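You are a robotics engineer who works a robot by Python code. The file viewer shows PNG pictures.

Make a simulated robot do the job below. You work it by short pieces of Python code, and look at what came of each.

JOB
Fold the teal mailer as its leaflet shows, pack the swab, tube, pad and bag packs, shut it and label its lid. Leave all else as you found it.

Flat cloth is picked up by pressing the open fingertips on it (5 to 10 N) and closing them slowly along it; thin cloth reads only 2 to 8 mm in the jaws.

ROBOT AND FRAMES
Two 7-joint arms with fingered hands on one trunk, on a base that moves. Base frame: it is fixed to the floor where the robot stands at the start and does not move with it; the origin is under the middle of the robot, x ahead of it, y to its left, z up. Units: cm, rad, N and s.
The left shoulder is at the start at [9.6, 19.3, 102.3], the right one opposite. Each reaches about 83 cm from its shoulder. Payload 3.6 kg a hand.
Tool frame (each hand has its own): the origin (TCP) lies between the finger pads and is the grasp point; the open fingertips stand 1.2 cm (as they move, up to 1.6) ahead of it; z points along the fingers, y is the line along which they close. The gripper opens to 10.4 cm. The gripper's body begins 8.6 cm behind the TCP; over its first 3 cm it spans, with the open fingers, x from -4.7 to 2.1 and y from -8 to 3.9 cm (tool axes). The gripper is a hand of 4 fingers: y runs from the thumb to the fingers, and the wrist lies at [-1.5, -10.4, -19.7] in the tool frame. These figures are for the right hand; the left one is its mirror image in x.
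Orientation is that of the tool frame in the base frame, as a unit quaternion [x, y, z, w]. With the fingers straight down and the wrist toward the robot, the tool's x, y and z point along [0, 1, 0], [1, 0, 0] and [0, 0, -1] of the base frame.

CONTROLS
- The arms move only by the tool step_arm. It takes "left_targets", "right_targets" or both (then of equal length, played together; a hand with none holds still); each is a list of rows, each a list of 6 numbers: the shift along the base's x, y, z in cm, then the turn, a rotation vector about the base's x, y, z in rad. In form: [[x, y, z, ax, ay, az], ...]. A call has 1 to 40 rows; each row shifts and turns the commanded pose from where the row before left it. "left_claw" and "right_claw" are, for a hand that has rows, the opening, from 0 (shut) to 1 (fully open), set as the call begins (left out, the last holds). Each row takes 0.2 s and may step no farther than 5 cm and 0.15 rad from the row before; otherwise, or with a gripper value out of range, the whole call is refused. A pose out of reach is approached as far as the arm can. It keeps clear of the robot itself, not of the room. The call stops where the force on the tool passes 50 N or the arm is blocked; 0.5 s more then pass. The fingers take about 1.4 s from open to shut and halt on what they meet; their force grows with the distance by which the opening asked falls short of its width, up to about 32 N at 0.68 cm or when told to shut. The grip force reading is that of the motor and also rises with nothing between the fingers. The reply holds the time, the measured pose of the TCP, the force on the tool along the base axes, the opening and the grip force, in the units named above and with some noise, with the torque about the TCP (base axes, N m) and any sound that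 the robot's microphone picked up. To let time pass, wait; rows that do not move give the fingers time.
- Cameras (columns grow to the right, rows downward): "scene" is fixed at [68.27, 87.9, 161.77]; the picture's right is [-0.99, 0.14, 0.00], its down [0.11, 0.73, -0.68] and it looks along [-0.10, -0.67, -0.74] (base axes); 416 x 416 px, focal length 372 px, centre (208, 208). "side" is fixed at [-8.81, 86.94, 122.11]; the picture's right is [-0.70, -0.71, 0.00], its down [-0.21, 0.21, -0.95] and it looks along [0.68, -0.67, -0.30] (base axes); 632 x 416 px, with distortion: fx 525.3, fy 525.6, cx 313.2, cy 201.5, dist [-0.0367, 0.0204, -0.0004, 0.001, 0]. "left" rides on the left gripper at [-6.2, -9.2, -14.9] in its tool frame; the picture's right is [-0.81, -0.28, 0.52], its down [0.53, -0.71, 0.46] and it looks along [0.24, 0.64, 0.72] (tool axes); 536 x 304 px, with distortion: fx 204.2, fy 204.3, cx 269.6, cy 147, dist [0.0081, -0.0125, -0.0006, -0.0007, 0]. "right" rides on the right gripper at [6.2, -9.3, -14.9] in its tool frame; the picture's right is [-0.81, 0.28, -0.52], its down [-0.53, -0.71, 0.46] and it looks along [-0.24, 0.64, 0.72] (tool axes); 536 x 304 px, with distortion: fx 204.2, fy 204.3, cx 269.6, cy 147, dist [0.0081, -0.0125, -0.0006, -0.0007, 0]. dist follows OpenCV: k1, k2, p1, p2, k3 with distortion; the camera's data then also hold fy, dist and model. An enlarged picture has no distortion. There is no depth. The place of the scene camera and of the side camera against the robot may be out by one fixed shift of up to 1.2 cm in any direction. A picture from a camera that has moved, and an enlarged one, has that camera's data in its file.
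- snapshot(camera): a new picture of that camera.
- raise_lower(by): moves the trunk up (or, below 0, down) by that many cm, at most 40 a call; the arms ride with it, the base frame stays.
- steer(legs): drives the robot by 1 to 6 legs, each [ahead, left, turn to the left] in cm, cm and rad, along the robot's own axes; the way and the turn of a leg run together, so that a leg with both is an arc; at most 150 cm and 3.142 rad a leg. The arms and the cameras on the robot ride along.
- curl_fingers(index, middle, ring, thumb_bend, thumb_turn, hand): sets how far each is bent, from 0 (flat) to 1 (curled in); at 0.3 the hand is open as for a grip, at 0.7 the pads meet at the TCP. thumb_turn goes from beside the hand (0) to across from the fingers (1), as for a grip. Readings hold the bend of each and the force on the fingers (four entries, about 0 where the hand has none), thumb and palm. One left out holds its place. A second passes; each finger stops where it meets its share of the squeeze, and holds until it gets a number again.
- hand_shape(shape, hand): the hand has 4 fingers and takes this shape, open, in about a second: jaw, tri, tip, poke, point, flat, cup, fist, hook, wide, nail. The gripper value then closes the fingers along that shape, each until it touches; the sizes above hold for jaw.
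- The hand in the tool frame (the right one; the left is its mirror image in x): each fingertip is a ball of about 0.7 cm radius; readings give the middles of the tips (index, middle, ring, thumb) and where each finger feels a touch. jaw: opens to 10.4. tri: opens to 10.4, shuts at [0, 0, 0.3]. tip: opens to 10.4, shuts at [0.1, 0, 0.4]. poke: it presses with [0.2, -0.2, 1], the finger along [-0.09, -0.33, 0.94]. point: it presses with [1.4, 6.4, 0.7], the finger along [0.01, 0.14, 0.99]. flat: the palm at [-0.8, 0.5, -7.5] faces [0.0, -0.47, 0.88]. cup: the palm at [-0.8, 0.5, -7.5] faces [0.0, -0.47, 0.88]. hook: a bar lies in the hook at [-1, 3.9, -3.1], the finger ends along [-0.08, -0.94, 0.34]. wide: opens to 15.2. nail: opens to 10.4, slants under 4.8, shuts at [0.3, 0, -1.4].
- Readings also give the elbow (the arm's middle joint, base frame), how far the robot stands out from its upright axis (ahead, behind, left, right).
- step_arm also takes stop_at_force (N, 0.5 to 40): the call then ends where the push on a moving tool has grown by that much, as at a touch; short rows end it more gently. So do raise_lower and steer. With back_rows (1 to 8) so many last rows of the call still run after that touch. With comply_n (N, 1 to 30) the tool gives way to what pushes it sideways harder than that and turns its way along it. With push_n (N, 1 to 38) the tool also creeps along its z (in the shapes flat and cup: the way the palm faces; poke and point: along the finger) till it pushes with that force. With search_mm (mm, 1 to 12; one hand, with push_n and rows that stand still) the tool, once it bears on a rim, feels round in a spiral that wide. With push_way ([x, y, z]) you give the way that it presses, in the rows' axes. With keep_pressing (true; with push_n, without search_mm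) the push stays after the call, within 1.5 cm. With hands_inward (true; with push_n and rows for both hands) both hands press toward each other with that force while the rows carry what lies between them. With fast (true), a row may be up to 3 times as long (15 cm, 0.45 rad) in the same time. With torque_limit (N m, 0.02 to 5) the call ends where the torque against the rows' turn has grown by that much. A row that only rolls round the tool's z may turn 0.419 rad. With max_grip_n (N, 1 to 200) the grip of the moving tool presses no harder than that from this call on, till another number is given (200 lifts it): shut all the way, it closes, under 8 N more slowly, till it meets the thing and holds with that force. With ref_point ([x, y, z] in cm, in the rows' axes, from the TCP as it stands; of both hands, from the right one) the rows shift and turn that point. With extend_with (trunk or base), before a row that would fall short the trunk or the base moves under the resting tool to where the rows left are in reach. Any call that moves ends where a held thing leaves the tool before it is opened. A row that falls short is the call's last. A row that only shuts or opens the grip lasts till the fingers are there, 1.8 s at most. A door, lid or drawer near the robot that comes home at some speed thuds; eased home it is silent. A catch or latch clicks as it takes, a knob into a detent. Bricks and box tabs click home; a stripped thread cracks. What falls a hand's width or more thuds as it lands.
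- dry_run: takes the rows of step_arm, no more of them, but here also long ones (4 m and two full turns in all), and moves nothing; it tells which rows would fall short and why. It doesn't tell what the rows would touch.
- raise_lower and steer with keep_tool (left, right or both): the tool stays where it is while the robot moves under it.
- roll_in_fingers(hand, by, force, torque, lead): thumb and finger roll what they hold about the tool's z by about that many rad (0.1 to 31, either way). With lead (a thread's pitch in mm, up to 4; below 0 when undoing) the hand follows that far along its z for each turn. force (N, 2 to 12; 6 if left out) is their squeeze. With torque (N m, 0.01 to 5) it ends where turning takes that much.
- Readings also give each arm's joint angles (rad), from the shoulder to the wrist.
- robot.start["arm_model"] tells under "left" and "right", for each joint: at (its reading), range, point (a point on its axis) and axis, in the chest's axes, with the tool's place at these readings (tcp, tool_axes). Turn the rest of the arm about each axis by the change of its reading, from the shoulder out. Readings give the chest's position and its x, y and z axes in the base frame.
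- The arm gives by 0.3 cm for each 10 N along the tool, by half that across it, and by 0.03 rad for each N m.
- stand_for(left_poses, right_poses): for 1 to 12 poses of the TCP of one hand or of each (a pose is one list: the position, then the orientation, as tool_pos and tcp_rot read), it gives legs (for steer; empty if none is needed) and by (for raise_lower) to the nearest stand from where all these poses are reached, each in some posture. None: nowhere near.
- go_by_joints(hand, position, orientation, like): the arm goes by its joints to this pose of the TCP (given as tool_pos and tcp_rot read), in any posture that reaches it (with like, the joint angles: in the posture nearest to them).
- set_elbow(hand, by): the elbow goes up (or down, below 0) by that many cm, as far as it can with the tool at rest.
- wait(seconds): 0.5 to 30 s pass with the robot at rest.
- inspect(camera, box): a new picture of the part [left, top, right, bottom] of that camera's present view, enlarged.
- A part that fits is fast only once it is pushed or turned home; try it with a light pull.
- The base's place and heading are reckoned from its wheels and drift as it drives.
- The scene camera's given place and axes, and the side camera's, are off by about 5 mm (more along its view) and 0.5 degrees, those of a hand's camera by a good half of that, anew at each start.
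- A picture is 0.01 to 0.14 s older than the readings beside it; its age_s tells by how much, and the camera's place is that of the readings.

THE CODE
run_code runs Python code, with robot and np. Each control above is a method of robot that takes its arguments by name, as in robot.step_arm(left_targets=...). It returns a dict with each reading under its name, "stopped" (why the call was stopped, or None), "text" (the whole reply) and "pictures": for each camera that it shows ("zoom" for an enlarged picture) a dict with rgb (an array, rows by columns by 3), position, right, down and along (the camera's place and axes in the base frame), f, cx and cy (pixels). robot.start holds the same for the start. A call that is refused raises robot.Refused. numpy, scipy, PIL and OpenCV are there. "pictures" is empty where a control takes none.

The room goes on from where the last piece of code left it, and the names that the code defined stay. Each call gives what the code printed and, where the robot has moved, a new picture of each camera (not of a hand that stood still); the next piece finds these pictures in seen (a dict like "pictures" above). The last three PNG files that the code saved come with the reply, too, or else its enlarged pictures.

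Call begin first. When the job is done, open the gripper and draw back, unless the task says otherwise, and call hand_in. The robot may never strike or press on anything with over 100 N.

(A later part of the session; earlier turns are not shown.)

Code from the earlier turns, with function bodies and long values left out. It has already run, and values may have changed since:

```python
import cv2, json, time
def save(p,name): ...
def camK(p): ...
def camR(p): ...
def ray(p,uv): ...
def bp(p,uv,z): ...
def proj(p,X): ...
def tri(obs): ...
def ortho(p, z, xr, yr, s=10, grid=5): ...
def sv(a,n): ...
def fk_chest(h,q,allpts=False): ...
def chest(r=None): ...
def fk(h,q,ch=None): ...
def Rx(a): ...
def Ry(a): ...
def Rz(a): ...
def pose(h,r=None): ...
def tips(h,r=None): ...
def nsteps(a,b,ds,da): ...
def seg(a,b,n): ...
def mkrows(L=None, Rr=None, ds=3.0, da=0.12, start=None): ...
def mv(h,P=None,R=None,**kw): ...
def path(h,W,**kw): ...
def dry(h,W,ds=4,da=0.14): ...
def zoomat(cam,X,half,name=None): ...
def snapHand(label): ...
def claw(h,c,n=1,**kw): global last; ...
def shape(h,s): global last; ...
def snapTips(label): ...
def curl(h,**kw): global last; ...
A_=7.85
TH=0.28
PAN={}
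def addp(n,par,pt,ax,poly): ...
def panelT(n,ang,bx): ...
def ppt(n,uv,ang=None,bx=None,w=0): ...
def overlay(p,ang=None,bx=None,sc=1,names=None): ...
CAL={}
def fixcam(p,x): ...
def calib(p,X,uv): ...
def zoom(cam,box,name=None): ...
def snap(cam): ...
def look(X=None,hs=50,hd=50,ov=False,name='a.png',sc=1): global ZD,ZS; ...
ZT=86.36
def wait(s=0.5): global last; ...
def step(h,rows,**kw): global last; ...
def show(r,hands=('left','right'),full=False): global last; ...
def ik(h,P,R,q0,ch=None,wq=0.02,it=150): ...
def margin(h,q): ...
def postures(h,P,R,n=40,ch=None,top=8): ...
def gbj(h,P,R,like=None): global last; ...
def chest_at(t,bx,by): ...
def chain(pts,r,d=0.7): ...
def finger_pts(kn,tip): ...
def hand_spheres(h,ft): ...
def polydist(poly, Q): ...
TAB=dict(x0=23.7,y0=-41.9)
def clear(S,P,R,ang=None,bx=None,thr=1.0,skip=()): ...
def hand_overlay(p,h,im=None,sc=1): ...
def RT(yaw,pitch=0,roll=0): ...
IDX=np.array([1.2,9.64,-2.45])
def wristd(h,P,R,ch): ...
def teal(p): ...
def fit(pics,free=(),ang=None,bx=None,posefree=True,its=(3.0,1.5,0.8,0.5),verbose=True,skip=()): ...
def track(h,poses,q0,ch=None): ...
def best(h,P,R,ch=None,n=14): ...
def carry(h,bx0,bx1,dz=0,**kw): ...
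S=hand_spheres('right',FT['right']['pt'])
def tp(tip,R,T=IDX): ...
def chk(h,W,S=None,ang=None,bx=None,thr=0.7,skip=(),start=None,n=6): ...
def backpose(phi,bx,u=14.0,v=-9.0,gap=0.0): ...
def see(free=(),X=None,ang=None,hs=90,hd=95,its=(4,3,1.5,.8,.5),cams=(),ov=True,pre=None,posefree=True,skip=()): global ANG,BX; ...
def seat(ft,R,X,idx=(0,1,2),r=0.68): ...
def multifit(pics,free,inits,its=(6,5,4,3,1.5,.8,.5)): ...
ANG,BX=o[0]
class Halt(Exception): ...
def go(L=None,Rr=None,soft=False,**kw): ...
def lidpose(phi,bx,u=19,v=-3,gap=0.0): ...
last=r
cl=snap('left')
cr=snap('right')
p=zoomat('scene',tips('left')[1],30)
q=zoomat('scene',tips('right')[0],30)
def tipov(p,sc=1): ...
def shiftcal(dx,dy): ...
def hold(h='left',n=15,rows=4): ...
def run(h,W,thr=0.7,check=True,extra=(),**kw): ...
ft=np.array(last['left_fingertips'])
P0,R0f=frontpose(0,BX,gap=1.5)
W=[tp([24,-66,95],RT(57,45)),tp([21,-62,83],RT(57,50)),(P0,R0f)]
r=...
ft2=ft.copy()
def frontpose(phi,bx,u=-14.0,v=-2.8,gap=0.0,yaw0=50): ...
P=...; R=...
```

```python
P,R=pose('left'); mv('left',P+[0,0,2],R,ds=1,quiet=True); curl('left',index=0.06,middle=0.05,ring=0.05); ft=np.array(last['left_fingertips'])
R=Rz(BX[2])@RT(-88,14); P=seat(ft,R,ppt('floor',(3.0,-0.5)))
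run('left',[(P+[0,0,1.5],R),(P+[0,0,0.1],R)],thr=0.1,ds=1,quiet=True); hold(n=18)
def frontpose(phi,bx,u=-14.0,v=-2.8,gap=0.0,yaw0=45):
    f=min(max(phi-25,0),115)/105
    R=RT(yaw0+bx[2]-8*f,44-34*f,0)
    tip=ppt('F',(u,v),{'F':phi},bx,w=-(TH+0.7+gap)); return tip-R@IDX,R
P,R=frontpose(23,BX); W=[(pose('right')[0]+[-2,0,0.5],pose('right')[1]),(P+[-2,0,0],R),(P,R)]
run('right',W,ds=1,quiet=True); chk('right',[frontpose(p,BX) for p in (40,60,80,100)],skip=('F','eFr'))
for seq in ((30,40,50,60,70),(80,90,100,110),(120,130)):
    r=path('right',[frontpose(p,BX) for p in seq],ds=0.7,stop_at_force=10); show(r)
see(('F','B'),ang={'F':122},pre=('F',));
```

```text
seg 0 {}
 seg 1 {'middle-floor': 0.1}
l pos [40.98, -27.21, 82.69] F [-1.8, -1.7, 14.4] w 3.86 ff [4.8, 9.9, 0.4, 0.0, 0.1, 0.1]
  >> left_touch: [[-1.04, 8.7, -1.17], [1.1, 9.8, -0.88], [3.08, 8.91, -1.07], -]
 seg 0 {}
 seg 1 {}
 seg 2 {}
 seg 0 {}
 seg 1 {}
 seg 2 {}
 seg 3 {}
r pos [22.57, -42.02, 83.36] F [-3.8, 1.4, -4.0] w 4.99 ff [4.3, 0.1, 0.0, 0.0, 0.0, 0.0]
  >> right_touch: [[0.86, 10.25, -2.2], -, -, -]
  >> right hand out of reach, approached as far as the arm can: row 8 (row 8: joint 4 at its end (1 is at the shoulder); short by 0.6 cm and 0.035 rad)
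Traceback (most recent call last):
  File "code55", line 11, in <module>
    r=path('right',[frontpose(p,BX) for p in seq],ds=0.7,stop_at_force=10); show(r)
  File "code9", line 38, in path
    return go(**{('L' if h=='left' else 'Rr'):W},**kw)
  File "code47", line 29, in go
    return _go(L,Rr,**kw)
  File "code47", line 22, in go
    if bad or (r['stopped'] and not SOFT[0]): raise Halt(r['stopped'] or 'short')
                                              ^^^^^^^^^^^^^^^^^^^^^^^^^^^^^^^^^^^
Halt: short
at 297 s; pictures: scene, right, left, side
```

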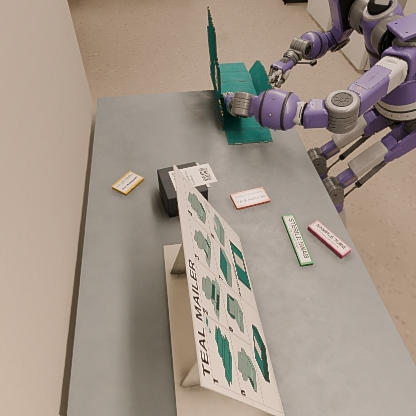

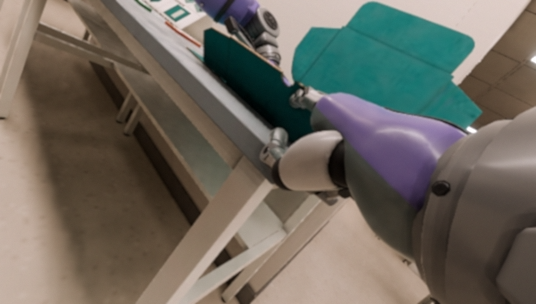

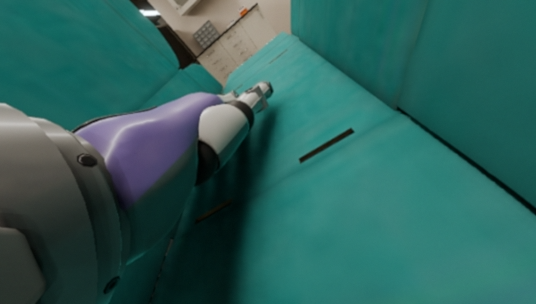

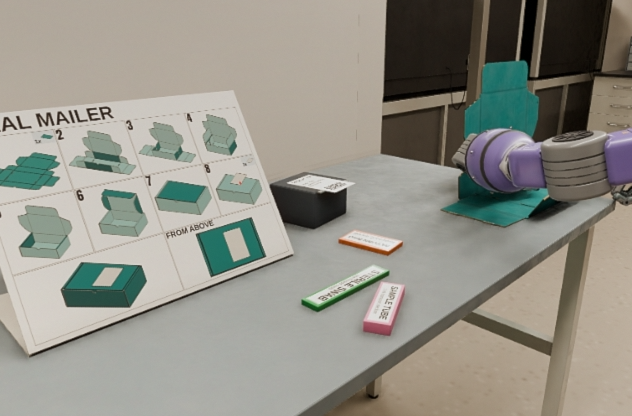

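```python
fp=lambda p: frontpose(p,BX,yaw0=58)
t=dry('right',[fp(p) for p in (68,80,90,100,110,120,130,140)]); print(t); assert 'every row' in t
for p in (90,130): print(clear(S,*fp(p),{**ANG,'F':p},BX,0.8))
for seq in ((68,80,90,100,110),(120,130)):
    r=path('right',[fp(p) for p in seq],ds=0.7,stop_at_force=10); show(r)
see(('F','B'),ang={'F':122},pre=('F',));
```

```text
every row is in reach
right fingertips at the last pose, as now bent (base frame): [[35.2, -37.7, 91.2], [29.6, -46.9, 93.3], [30.5, -48.2, 93.7], [30.3, -42.0, 90.7]]
[('index', 'F', 0.0)]
[('index', 'F', -0.0)]
r pos [27.57, -44.58, 87.74] F [-3.5, -0.4, -0.4] w 4.98 ff [3.4, 0.0, 0.0, 0.0, 0.1, 0.1]
  >> right_touch: [[0.71, 10.23, -2.21], -, -, -]
l pos [41.09, -27.12, 82.38] F [-0.2, -1.1, 18.7] w 3.78 ff [5.4, 12.7, 0.1, 0.1, 0.0, 0.0]
r pos [27.57, -44.58, 87.74] F [-3.5, -0.4, -0.4] w 4.98 ff [3.4, 0.0, 0.0, 0.0, 0.1, 0.1]
  >> left_touch: [[-1.12, 9.0, -1.4], [0.97, 9.96, -0.95], -, -]
  >> right_touch: [[0.71, 10.23, -2.21], -, -, -]
r pos [29.24, -44.91, 87.72] F [-3.2, 0.4, 2.2] w 5.15 ff [4.0, 0.1, 0.1, 0.1, 0.0, 0.0]
  >> right_touch: [[0.87, 10.14, -2.25], -, -, -]
l pos [41.22, -27.12, 82.18] F [-1.0, 2.0, 17.5] w 3.85 ff [1.8, 11.6, 4.6, 0.0, 0.0, 0.0]
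r pos [29.24, -44.91, 87.72] F [-3.2, 0.4, 2.2] w 5.15 ff [4.0, 0.1, 0.1, 0.1, 0.0, 0.0]
  >> left_touch: [[-1.13, 9.11, -1.43], [1.0, 10.09, -1.15], [3.07, 9.24, -1.44], -]
  >> right_touch: [[0.87, 10.14, -2.25], -, -, -]
fit bx [ 38.77 -34.42  -2.2 ] {'F': 117.6, 'B': 83.5} n [301, 155] med 0.12
at 301 s; pictures: scene, right, side, a.png
```

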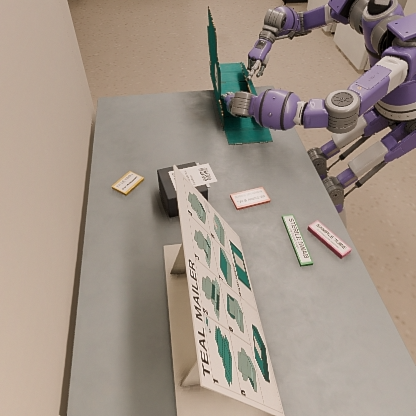

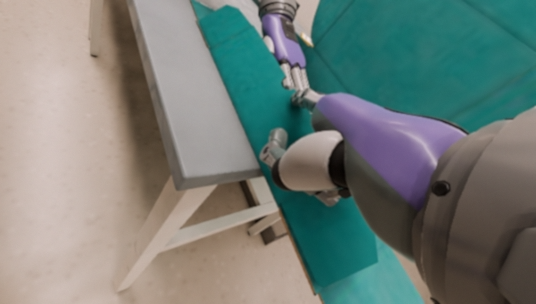

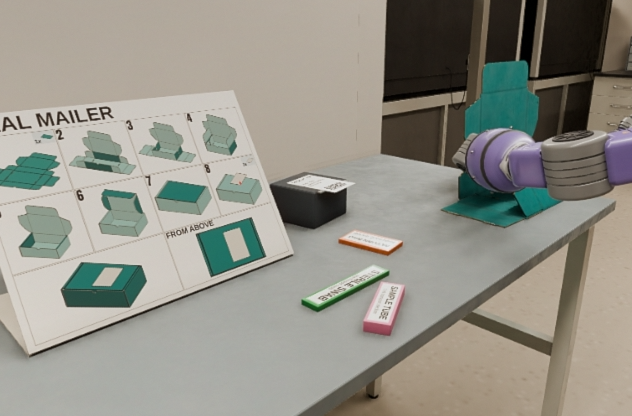

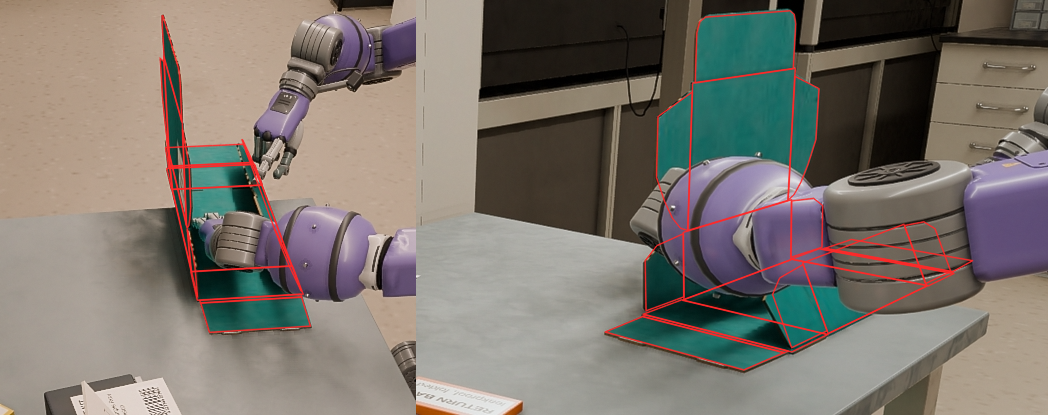

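```python
def loc(X,bx=None):
    bx=BX if bx is None else bx; return (np.array(X)-[bx[0],bx[1],ZT])@Rz(bx[2])
def impl_F():
    t=loc(tips('right')[0]); d=np.array([-(t[0]+A_),t[2]]); r=np.linalg.norm(d); return np.degrees(np.arctan2(d[1],d[0])+np.arcsin((TH+0.7)/r)),r
print(impl_F(),last['right_fingertips'][0])
r=path('right',[fp(p) for p in (135,140)],ds=0.5,stop_at_force=10); show(r); print(impl_F())
see(('F',),ang={'F':127}); sv(overlay(snap('right'),sc=1.5),'b.png')
path('right',[fp(p) for p in (125,105,90,75)],ds=1,quiet=True); wait(0.5)
see(('F','B'),ang={'F':85},pre=('F',));
```

```text
(np.float64(131.12773095442193), np.float64(6.630644296985466)) [1.23, 9.61, -2.49]
r pos [29.29, -44.84, 87.6] F [-2.3, -2.0, 3.7] w 5.2 ff [3.9, 0.1, 0.0, 0.0, 0.0, 0.1]
  >> right_touch: [[1.13, 10.25, -2.3], -, -, -]
l pos [41.03, -27.28, 82.36] F [0.6, 1.3, 20.0] w 3.85 ff [6.9, 10.6, 1.8, 0.0, 0.1, 0.1]
r pos [29.29, -44.84, 87.6] F [-2.3, -2.0, 3.7] w 5.2 ff [3.9, 0.1, 0.0, 0.0, 0.0, 0.1]
  >> left_touch: [[-1.04, 8.92, -1.29], [1.04, 9.9, -0.99], [3.09, 9.02, -1.24], -]
  >> right_touch: [[1.13, 10.25, -2.3], -, -, -]
(np.float64(136.31133771419584), np.float64(6.252532847379183))
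fit bx [ 38.77 -34.38  -2.23] {'F': 117.4} n [295, 152] med 0.12
fit bx [ 38.81 -34.39  -2.2 ] {'F': 91.8, 'B': 83.7} n [285, 151] med 0.12
at 305 s; pictures: scene, right, side, b.png, a.png
```

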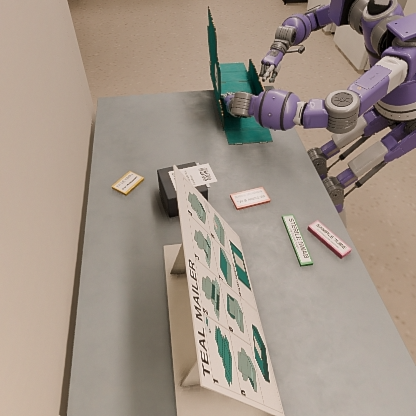

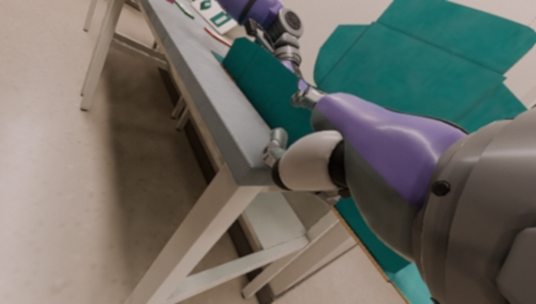

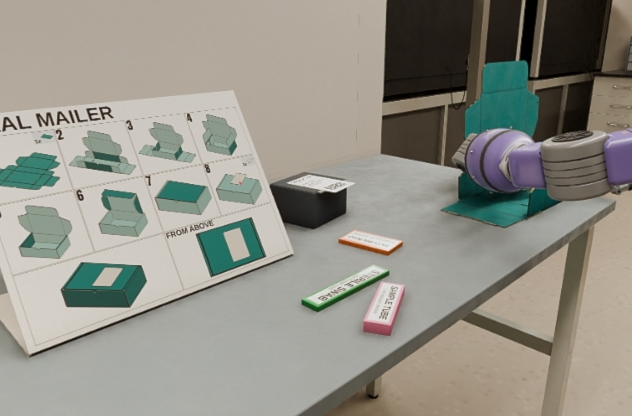

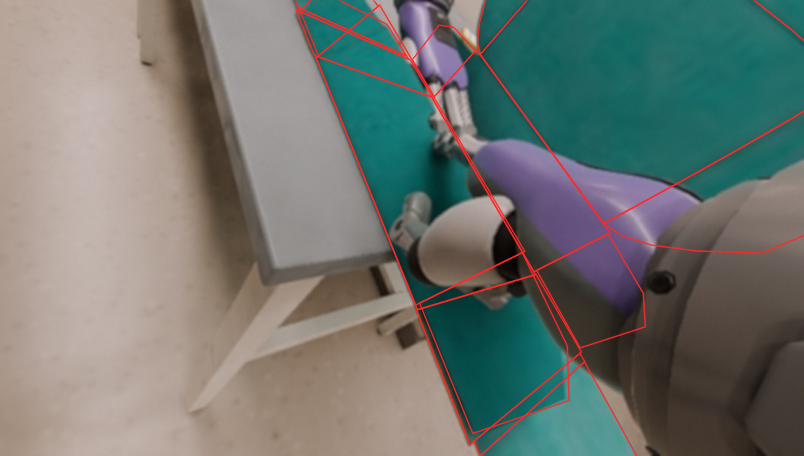

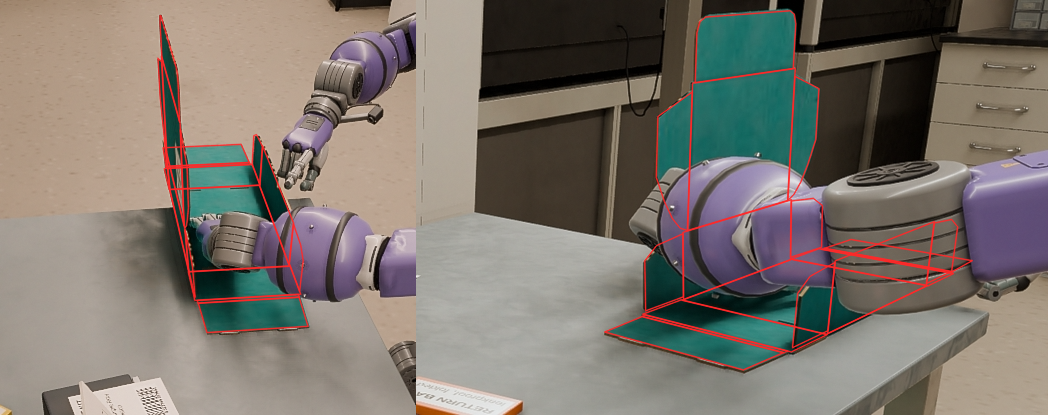

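```python
ANG['lid']=1.5; ANG['eBr']=2
def arcp(pn,uv,phi,R,gap=0.0,T=None,extra=None):
    tip=ppt(pn,uv,{**ANG,**(extra or {}),pn:phi},w=-(TH+0.7+gap)); return tp(tip,R,IDX if T is None else T)
def arcchk(h,pn,f,phis,S=None,thr=0.7):
    S=S or hand_spheres(h,last[h+'_fingertips'])
    for p in phis: print('  ',p,clear(S,*f(p),{**ANG,pn:max(p,ANG.get(pn,0))},BX,thr))
def implied(pn,tip,r0=0.7):
    # angle of panel pn if a ball at tip touches its outer face
    p=PAN[pn]; R,t=panelT(p['par'],ANG,BX); x=(np.array(tip)-t)@R-p['pt']; ax=p['ax']; out=np.cross([0,0,1],ax); 
    out=out*np.sign(out@(p['poly'].mean(0)-p['pt'])); d=np.array([x@out,x[2]]); r=np.linalg.norm(d)
    a=np.degrees(np.arctan2(d[1],d[0])+np.arcsin(min(1,(TH+r0)/r))); return round(a+360*(a<-90),1),round(r,1)
f=lambda p: arcp('eFr',(-12,-17.8),p,RT(66+BX[2]+12*max(p,0)/120,8))
arcchk('right','eFr',f,(-10,0,30,60,90,110,125))
W=[(pose('right')[0]+[-2,-4,1],pose('right')[1]),f(-15)]
run('right',W,extra=[f(p) for p in (0,30,60,90,125)],ds=1.5,quiet=True)
r=path('right',[f(p) for p in (0,15,30,45,60,75,90,105,115,123)],ds=0.8,stop_at_force=6); show(r); print(implied('eFr',tips('right')[0]))
path('right',[f(p) for p in (105,90,75,62)],ds=1,quiet=True)
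cr=see(('eFr',),ang={'eFr':80},cams=('right',))[2]; sv(overlay(cr,sc=1.5),'b.png')
```

```text
-10 []
   0 [('index', 'eFr', -0.1)]
   30 [('index', 'eFr', -0.1)]
   60 [('index', 'eFr', -0.1)]
   90 [('index', 'eFr', -0.0)]
   110 [('index', 'eFr', -0.0)]
   125 [('index', 'eFr', -0.0)]
 seg 0 {}
 seg 1 {}
r pos [35.04, -53.16, 86.71] F [0.9, -1.3, 0.1] w 5.04 ff [0.7, 0.1, 0.2, 0.1, 0.0, 0.1]
  >> right_touch: [[1.59, 10.31, -2.28], -, -, -]
l pos [41.11, -27.08, 82.35] F [0.1, 1.0, 18.4] w 3.88 ff [7.1, 12.2, 0.0, 0.0, 0.0, 0.1]
r pos [35.04, -53.16, 86.71] F [0.9, -1.3, 0.1] w 5.04 ff [0.7, 0.1, 0.2, 0.1, 0.0, 0.1]
  >> left_touch: [[-0.96, 8.9, -1.43], [1.11, 9.98, -0.98], -, -]
  >> right_touch: [[1.59, 10.31, -2.28], -, -, -]
(np.float64(124.0), np.float64(6.0))
fit bx [ 38.71 -34.48  -2.07] {'eFr': 76.1} n [249, 151, 171] med 0.13
at 317 s; pictures: scene, right, side, a.png, b.png
```

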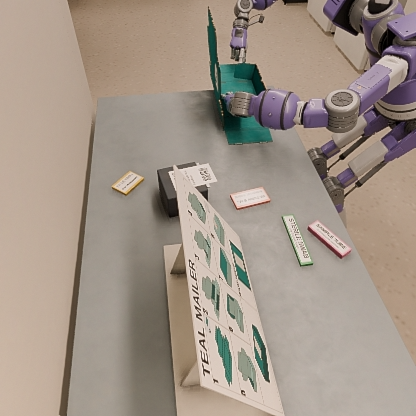

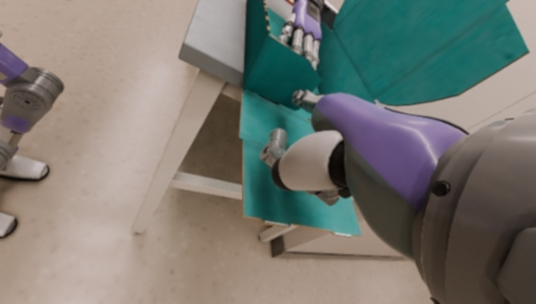

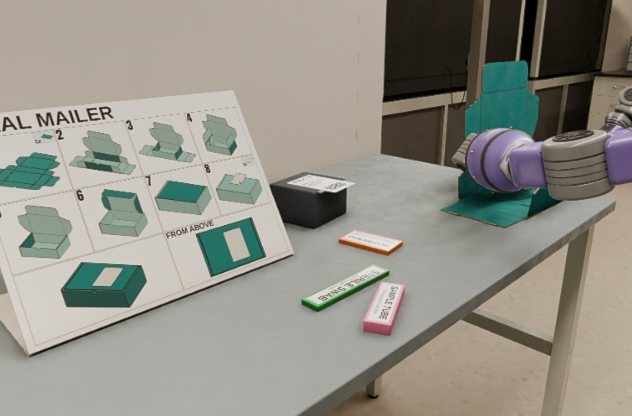

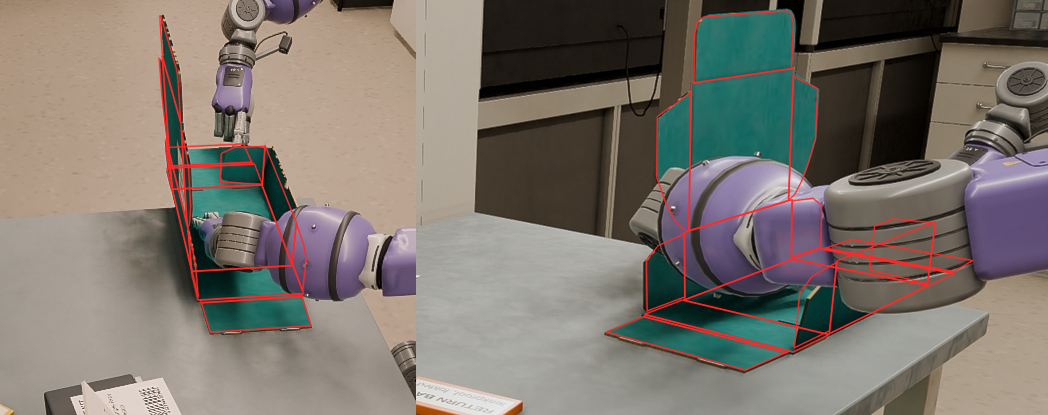

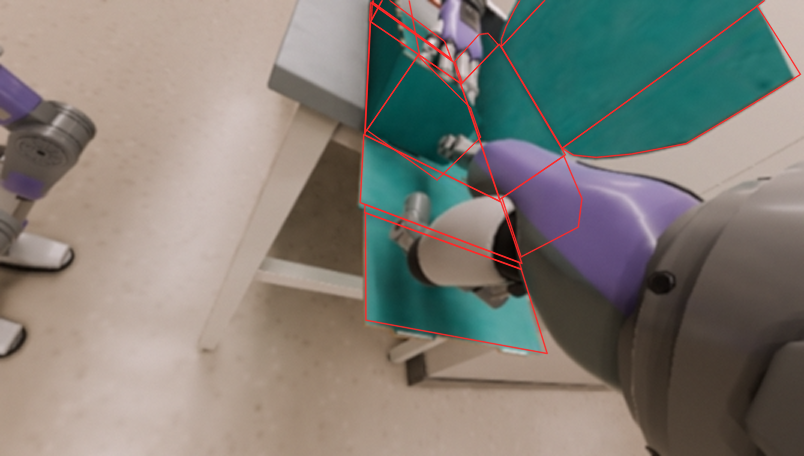

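```python
ANG['eFr']=82
P,R=pose('right'); mv('right',P+[-3,-10,4],R,quiet=True)
P,R=pose('left'); mv('left',P+[-1.2,0,3],R,ds=1,quiet=True); curl('left',index=0.06,middle=0.05,ring=0.05)
r=robot.steer(legs=[[10,0,0]],keep_tool='both'); show(r); print(r['robot x, y, heading'],r['trunk travel left (down, up)'])
def drift(cams=('left','right'),free=()):
    look([BX[0]+4,BX[1],96],hs=90,hd=95); _,b0=fit([ZS,ZD],free=free); o=[]
    for c in cams:
        _,b=fit([snap(c)],free=free); o.append(np.array(b)-b0)
    print('drift',np.round(o,2).tolist()); return b0,o
b0,o=drift(); 
p=zoomat('scene',tips('left')[1],30); q=zoomat('scene',tips('right')[0],30); sv(np.hstack([tipov(p),tipov(q)]),'a.png')
```

```text
l pos [39.74, -26.8, 84.07] F [0.3, -0.5, -1.1] w 3.88 ff [0.1, 0.0, 0.1, 0.0, 0.0, 0.0]
r pos [30.07, -69.08, 90.49] F [-0.6, -0.5, 0.7] w 5.29 ff [0.0, 0.0, 0.0, 0.0, 0.0, 0.1]
[-5.95, -31.8, 0.004] [-34.4, 19.2]
fit bx [ 37.37 -33.58  -2.54] {} n [247, 220] med 0.13
fit bx [ 37.08 -34.2   -2.1 ] {} n [65] med 0.15
fit bx [ 37.48 -33.33  -2.26] {} n [167] med 0.09
drift [[-0.29, -0.62, 0.44], [0.11, 0.25, 0.29]]
at 323 s; pictures: scene, right, left, side, a.png
```

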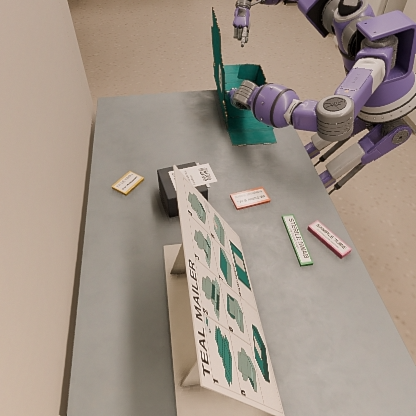

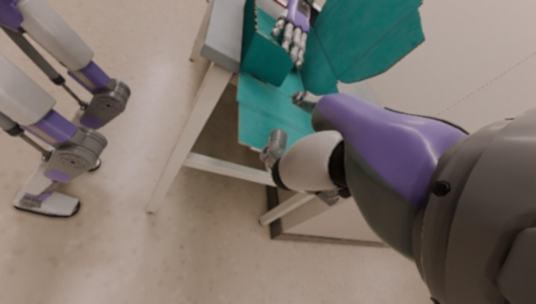

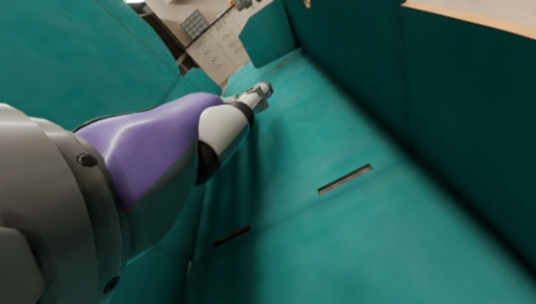

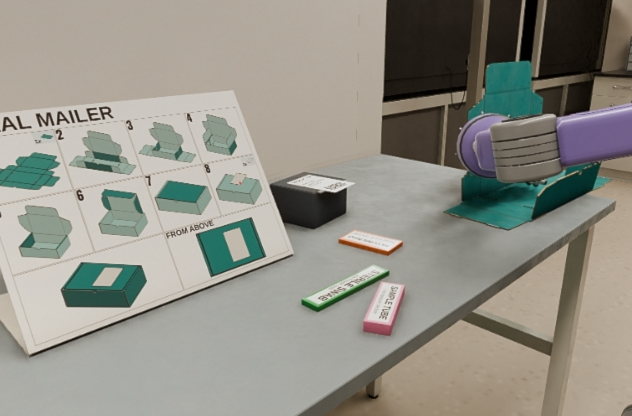

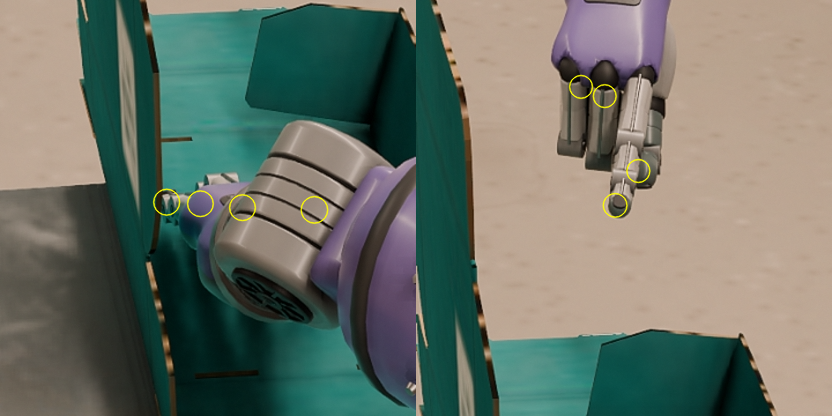

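```python
BX=b0; ANG['eFr']=77
ft=np.array(last['left_fingertips']); R=Rz(BX[2])@RT(-86,10); P=seat(ft,R,ppt('floor',(1.2,0)))
run('left',[(P+[0,0,1.5],R),(P+[0,0,0.1],R)],thr=0.5,ds=1,quiet=True); hold(n=14)
f=lambda p: arcp('eBr',(11.8,-17.8),p,RT(103+BX[2]-25*max(p,0)/120,10))
arcchk('right','eBr',f,(-12,0,30,60,90,110,128))
P,R=f(-14); W=[(P+[-6,-13,2],RT(85,10)),(P+[0,-7,0],R),(P,R)]
run('right',W,extra=[f(p) for p in (0,30,60,90,128)],ds=2,quiet=True)
r=path('right',[f(p) for p in (0,15,30,45,60,75,90,105,115,128)],ds=0.8,stop_at_force=6); show(r); print(implied('eBr',tips('right')[0]))
path('right',[f(p) for p in (105,90,75,62)],ds=1,quiet=True)
ANG['eBr']=80; see(('F','B')); zoomat('scene',ppt('floor',(0,-12))+[0,0,3],30,'b.png');
```

```text
seg 0 {}
 seg 1 {'middle-floor': 0.1, 'index-floor': 0.3, 'middle-TABLE': 0.4}
l pos [37.39, -25.0, 83.36] F [-0.7, 0.5, 8.0] w 3.79 ff [0.3, 8.9, 0.0, 0.1, 0.0, 0.1]
  >> left_touch: [-, [1.06, 10.03, -1.0], -, -]
   -12 []
   0 [('index', 'eBr', 0.1)]
   30 [('index', 'eBr', -0.1)]
   60 [('index', 'eBr', -0.1)]
   90 [('index', 'eBr', -0.1)]
   110 [('index', 'eBr', -0.1)]
   128 [('index', 'eBr', -0.1)]
 seg 0 {}
 seg 1 {}
 seg 2 {}
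STOPPED: stopped in row 17 (right hand): the force on the tool changed by as much as was asked; the commanded pose now lies on the row's line, as far along as the tool g
r pos [41.11, -58.23, 86.87] F [0.3, -0.9, 0.8] w 5.07 ff [1.7, 0.0, 0.0, 0.1, 0.0, 0.0]
  >> right_touch: [[1.47, 10.26, -2.27], -, -, -]
Traceback (most recent call last):
  File "code60", line 8, in <module>
    r=path('right',[f(p) for p in (0,15,30,45,60,75,90,105,115,128)],ds=0.8,stop_at_force=6); show(r); print(implied('eBr',tips('right')[0]))
  File "code9", line 38, in path
    return go(**{('L' if h=='left' else 'Rr'):W},**kw)
  File "code47", line 29, in go
    return _go(L,Rr,**kw)
  File "code47", line 22, in go
    if bad or (r['stopped'] and not SOFT[0]): raise Halt(r['stopped'] or 'short')
                                              ^^^^^^^^^^^^^^^^^^^^^^^^^^^^^^^^^^^
Halt: stopped in row 17 (right hand): the force on the tool changed by as much as was asked; the commanded pose now lies on the row's line, as far along as the tool got
at 335 s; pictures: scene, right, left, side
```

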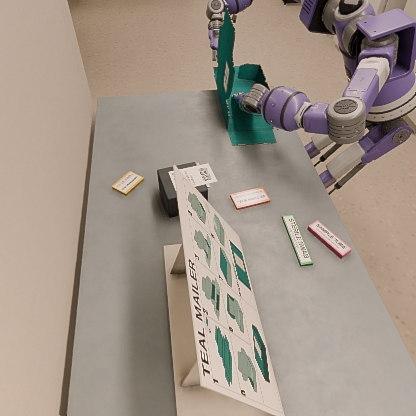

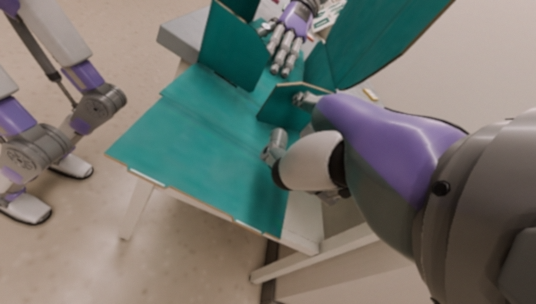

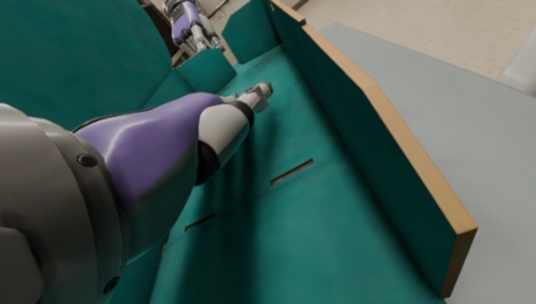

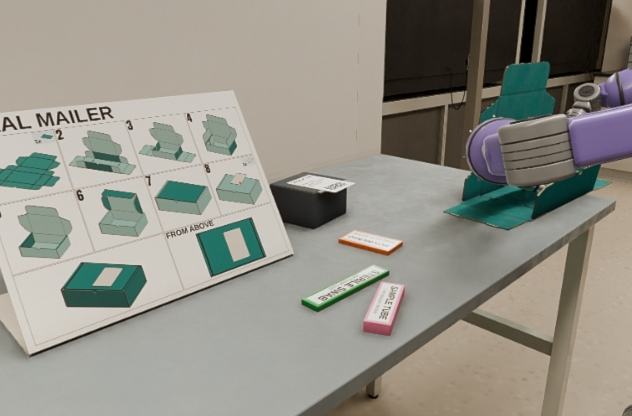

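```python
wait(0.5); show(last); print(last['right_joint angles'],last['right_elbow'])
cr=see(('F','B','Sr'),ang={'B':95,'eBr':50},pre=('B',),cams=('right',))[2]; print(implied('eBr',tips('right')[0]),loc(tips('right')[0]))
ANG['eBr']=implied('eBr',tips('right')[0])[0]; sv(overlay(cr,sc=1.6),'b.png')
```

```text
l pos [37.47, -25.01, 83.19] F [-0.7, 1.3, 14.2] w 3.84 ff [1.1, 12.2, 0.0, 0.1, 0.0, 0.0]
r pos [41.21, -58.35, 86.86] F [1.8, -1.8, 0.4] w 5.16 ff [2.1, 0.0, 0.0, 0.0, 0.0, 0.0]
  >> left_touch: [[-1.1, 8.95, -1.26], [1.08, 9.91, -1.02], -, -]
  >> right_touch: [[1.86, 10.47, -2.55], -, -, -]
[-0.859, 1.906, 1.134, 1.637, 2.475, -1.042, -1.482] [15.06, -79.82, 112.42]
fit bx [ 37.59 -33.67  -2.44] {'F': 79.5, 'B': 93.2, 'Sr': -3.7} n [232, 228, 118] med 0.13
(np.float64(62.3), np.float64(5.1)) [  3.63 -15.29   4.6 ]
at 335 s; pictures: scene, side, a.png, b.png
```

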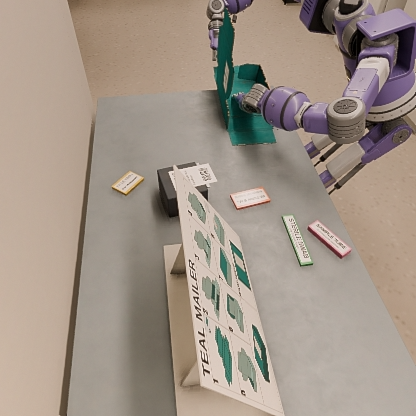

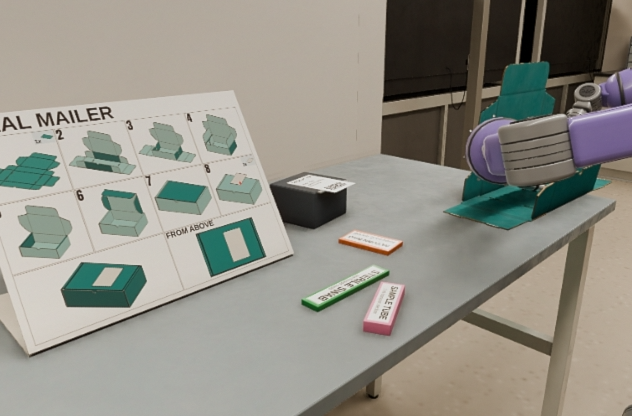

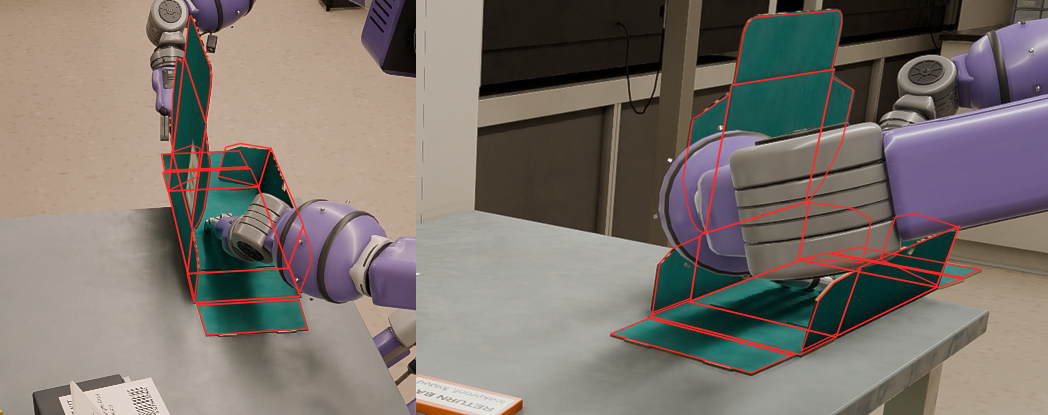

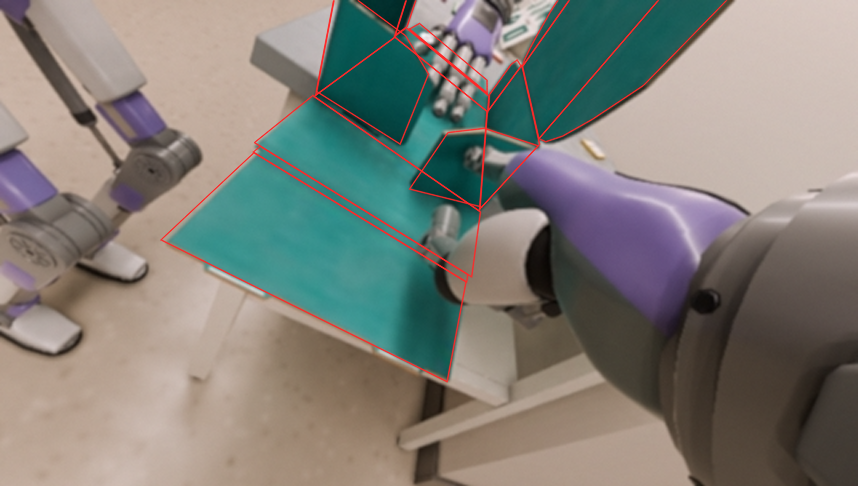

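```python
ANG['B']=89; ANG['Sr']=0
W=[f(p) for p in (75,90,105,115,128)]; print(dry('right',W))
r=path('right',W,ds=0.6,stop_at_force=10); show(r,['right'],True); print(implied('eBr',tips('right')[0]))
path('right',[f(p) for p in (105,90,75,62)],ds=1,quiet=True)
ANG['eBr']=80; ANG['B']=85; cr=see(('F','B','Sr'),cams=('right',))[2]; sv(overlay(cr,sc=1.6),'b.png')
```

```text
every row is in reach
right fingertips at the last pose, as now bent (base frame): [[39.7, -42.8, 90.3], [39.0, -53.9, 91.9], [40.3, -54.6, 92.2], [37.4, -49.1, 89.4]]
r pos [38.56, -51.96, 86.26] F [-0.4, -1.1, 0.8] w 5.49 ff [0.6, 0.0, 0.0, 0.0, 0.1, 0.0]
  >> right_touch: [[1.32, 11.01, -3.0], -, -, -]
r pos [38.56, -51.96, 86.26] F [-0.4, -1.1, 0.8] w 5.49 ff [0.6, 0.0, 0.0, 0.0, 0.1, 0.0]
   tips [[39.6, -42.6, 90.9], [39.1, -53.9, 91.9], [40.4, -54.6, 92.2], [37.5, -49.0, 89.5]] bend [0.0, 1.0, 1.0, 0.98, 0.87] J [-0.78, 1.85, 1.04, 1.98, 2.23, -0.68, -1.05] elb [13.22, -80.26, 112.71]
  >> right_touch: [[1.32, 11.01, -3.0], -, -, -]
(np.float64(129.1), np.float64(6.5))
fit bx [ 37.46 -33.58  -2.41] {'F': 81.6, 'B': 75.4, 'Sr': -3.6} n [208, 236, 129] med 0.1
at 341 s; pictures: scene, right, side, a.png, b.png
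```

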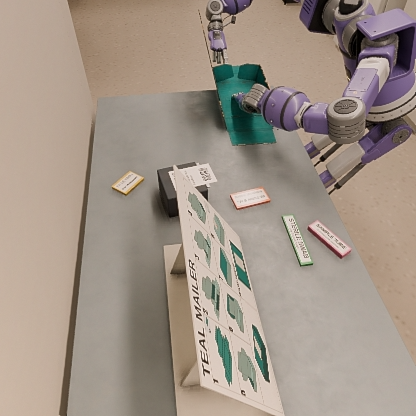

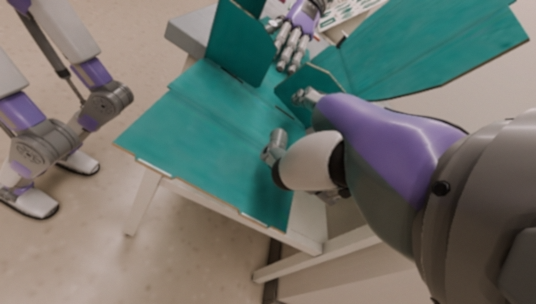

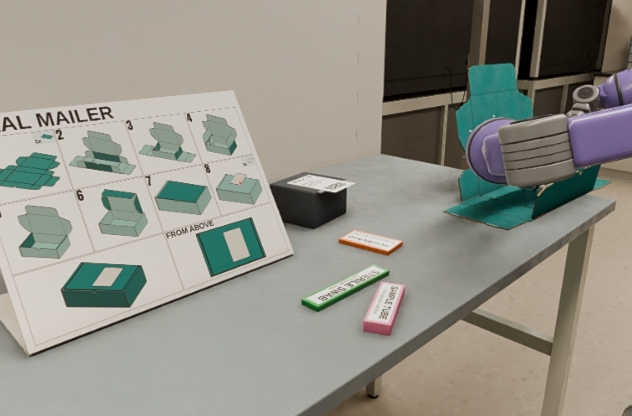

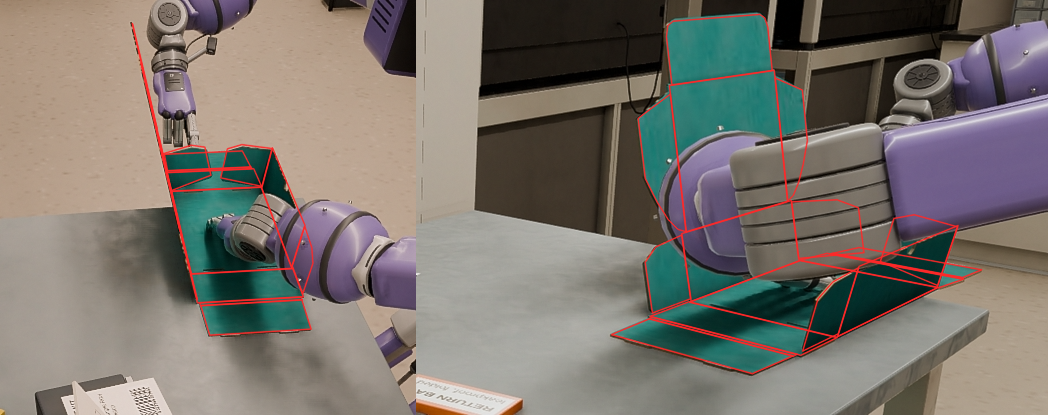

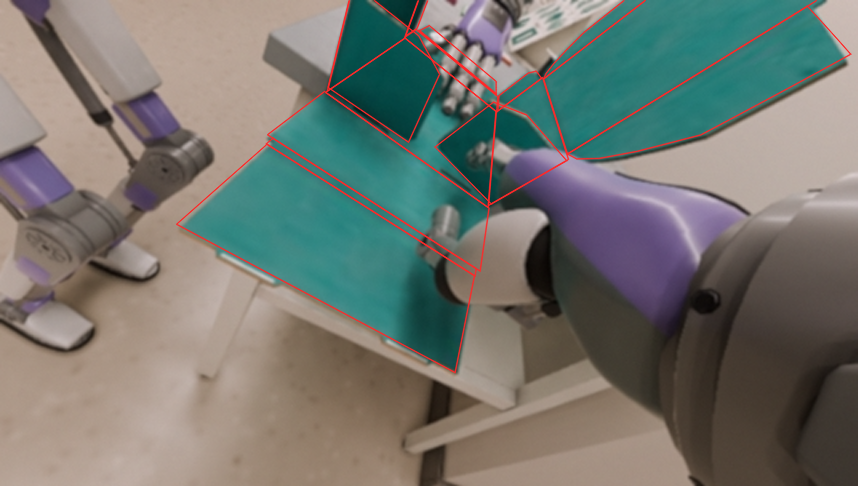

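```python
ANG['Sr']=-3
def lift(h,dz=3,**kw):
    P,R=pose(h); return mv(h,P+[0,0,dz],R,ds=1,quiet=True,**kw)
lift('left',3.5)
P,R=pose('left'); W=[(P+[0,6,3],R),(P+[0,20,9],R)]; run('left',W,thr=0.3,ds=2,quiet=True)
P,R=pose('right'); run('right',[(P+[-1,-5,3],R),(P+[-2,-8,12],R)],thr=0.3,ds=2,quiet=True)
shape('left','point'); curl('left',index=0.0); shape('right','flat'); curl('right',index=0.06,middle=0.05,ring=0.05); wait(1)
print(last['left_fingertips'],last['right_fingertips'])
ftr=np.array(last['right_fingertips']); SR=hand_spheres('right',ftr)
see(('F','B','Sr'))
for yaw in (90,75):
  for pitch in (-5,-15):
    for v in (3,0):
        R=Rz(BX[2])@RT(yaw,pitch); P=seat(ftr,R,ppt('floor',(1,v)))
        c=[c for c in clear(SR,P,R,ANG,BX,1.5,skip=('floor',)) if c[1]!='TABLE']
        print(yaw,pitch,v,np.round(P+R@[-1.5,-10.4,-19.7]),sorted(c,key=lambda a:a[2])[:4])
```

```text
seg 0 {}
 seg 1 {}
 seg 0 {}
 seg 1 {}
[[-1.26, 9.66, -2.48], [1.03, -0.72, -5.8], [2.53, -0.98, -6.19], [-1.83, 3.07, -2.75]] [[1.16, 8.99, -1.83], [-1.12, 10.06, -1.24], [-3.17, 9.25, -1.87], [4.11, 5.65, -4.76]]
fit bx [ 37.38 -32.38  -2.78] {'F': 84.0, 'B': 75.6, 'Sr': -3.1} n [221, 177] med 0.08
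90 -5 3 [ 38. -48. 107.] []
90 -5 0 [ 38. -51. 107.] []
90 -15 3 [ 38. -44. 110.] []
90 -15 0 [ 38. -47. 110.] []
75 -5 3 [ 33. -47. 107.] []
75 -5 0 [ 33. -50. 107.] [('thenar', 'eFr', 1.4)]
75 -15 3 [ 35. -43. 110.] []
75 -15 0 [ 34. -46. 110.] []
at 352 s; pictures: scene, right, left, side, a.png
```

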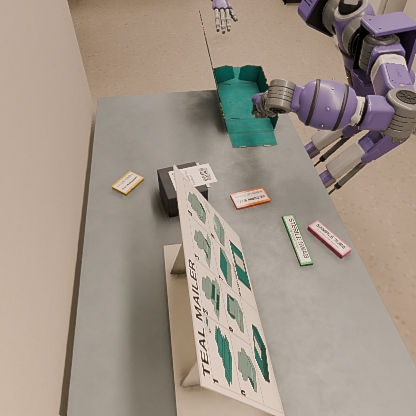

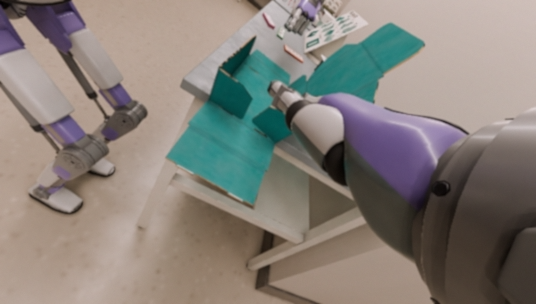

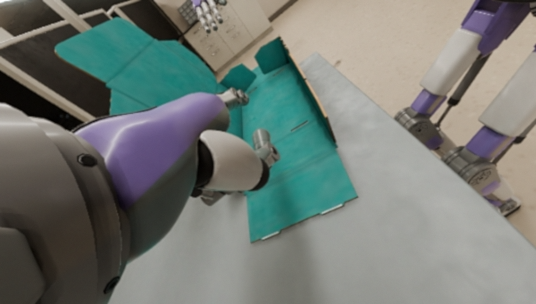

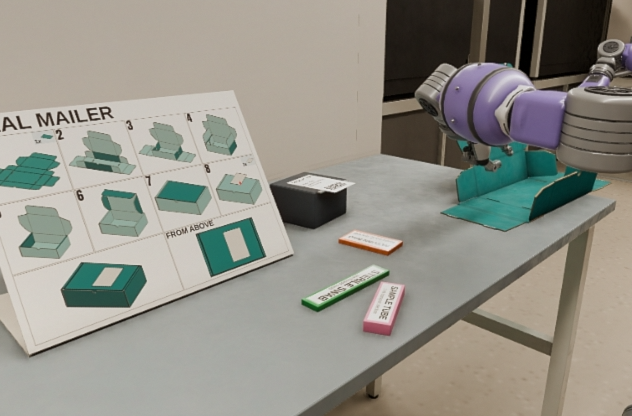

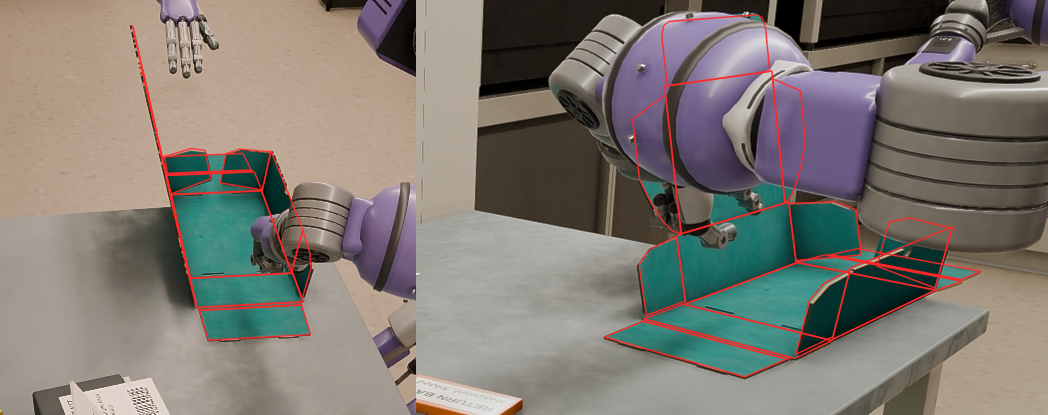

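```python
IDXL=np.array([-1.26,9.66,-2.48])
R=Rz(BX[2])@RT(85,-8); P=seat(ftr,R,ppt('floor',(1,0)))
run('right',[(P+[0,-8,12],R),(P+[0,0,5],R),(P+[0,0,0.1],R)],thr=0.5,ds=2,quiet=True); hold('right',14,6); print(last['right_joint angles'])
see((),ov=False)
f=lambda p: arcp('eFl',(-12,17.8),p,RT(-66+BX[2]-12*max(p,0)/120,6),T=IDXL)
arcchk('left','eFl',f,(-10,0,30,60,90,110,125))
P,R=f(-15); W=[(P+[0,2,7],R),(P,R)]
run('left',W,extra=[f(p) for p in (0,30,60,90,128)],ds=2,quiet=True)
r=path('left',[f(p) for p in (0,15,30,45,60,75,90,105,115,127)],ds=0.8,stop_at_force=10); show(r); print(implied('eFl',tips('left')[0]))
path('left',[f(p) for p in (105,90,75,62)],ds=1,quiet=True)
ANG['eFl']=80; cl=see(('F','B','eFl'),cams=('left',))[2]; sv(overlay(cl,sc=1.5),'b.png')
```

```text
seg 0 {}
 seg 1 {}
 seg 2 {'middle-floor': 0.1, 'middle-TABLE': 0.4}
r pos [35.86, -41.49, 86.25] F [0.1, -3.7, 8.4] w 3.91 ff [0.2, 8.5, 0.1, 0.0, 0.1, 0.0]
  >> right_touch: [-, [-0.97, 10.42, -1.21], -, -]
[-0.73, 2.248, 1.066, 2.124, 1.768, -0.733, -0.361]
fit bx [ 37.45 -32.17  -2.79] {} n [230, 192] med 0.1
   -10 []
   0 [('index', 'eFl', -0.0)]
   30 [('index', 'eFl', -0.0)]
   60 [('index', 'eFl', -0.0)]
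   90 [('index', 'eFl', 0.0)]
   110 [('index', 'eFl', 0.0)]
   125 [('index', 'eFl', 0.0)]
 seg 0 {}
 seg 1 {}
l pos [34.58, -13.12, 87.54] F [1.0, -0.3, -0.3] w 5.89 ff [0.6, 0.0, 0.2, 0.0, 0.0, 0.0]
  >> left_touch: [[-0.54, 11.06, -3.39], -, -, -]
l pos [34.58, -13.12, 87.54] F [1.0, -0.3, -0.3] w 5.89 ff [0.6, 0.0, 0.2, 0.0, 0.0, 0.0]
r pos [35.88, -41.4, 85.51] F [-1.1, -4.7, 13.4] w 3.96 ff [0.3, 6.2, 6.5, 0.0, 0.0, 0.0]
  >> left_touch: [[-0.54, 11.06, -3.39], -, -, -]
  >> right_touch: [-, [-1.04, 11.01, -1.83], [-3.24, 9.58, -1.67], -]
(np.float64(121.3), np.float64(7.0))
fit bx [ 37.72 -31.76  -2.75] {'F': 77.1, 'B': 76.0, 'eFl': 68.6} n [254, 236, 165] med 0.12
at 370 s; pictures: scene, right, left, side, a.png, b.png
```

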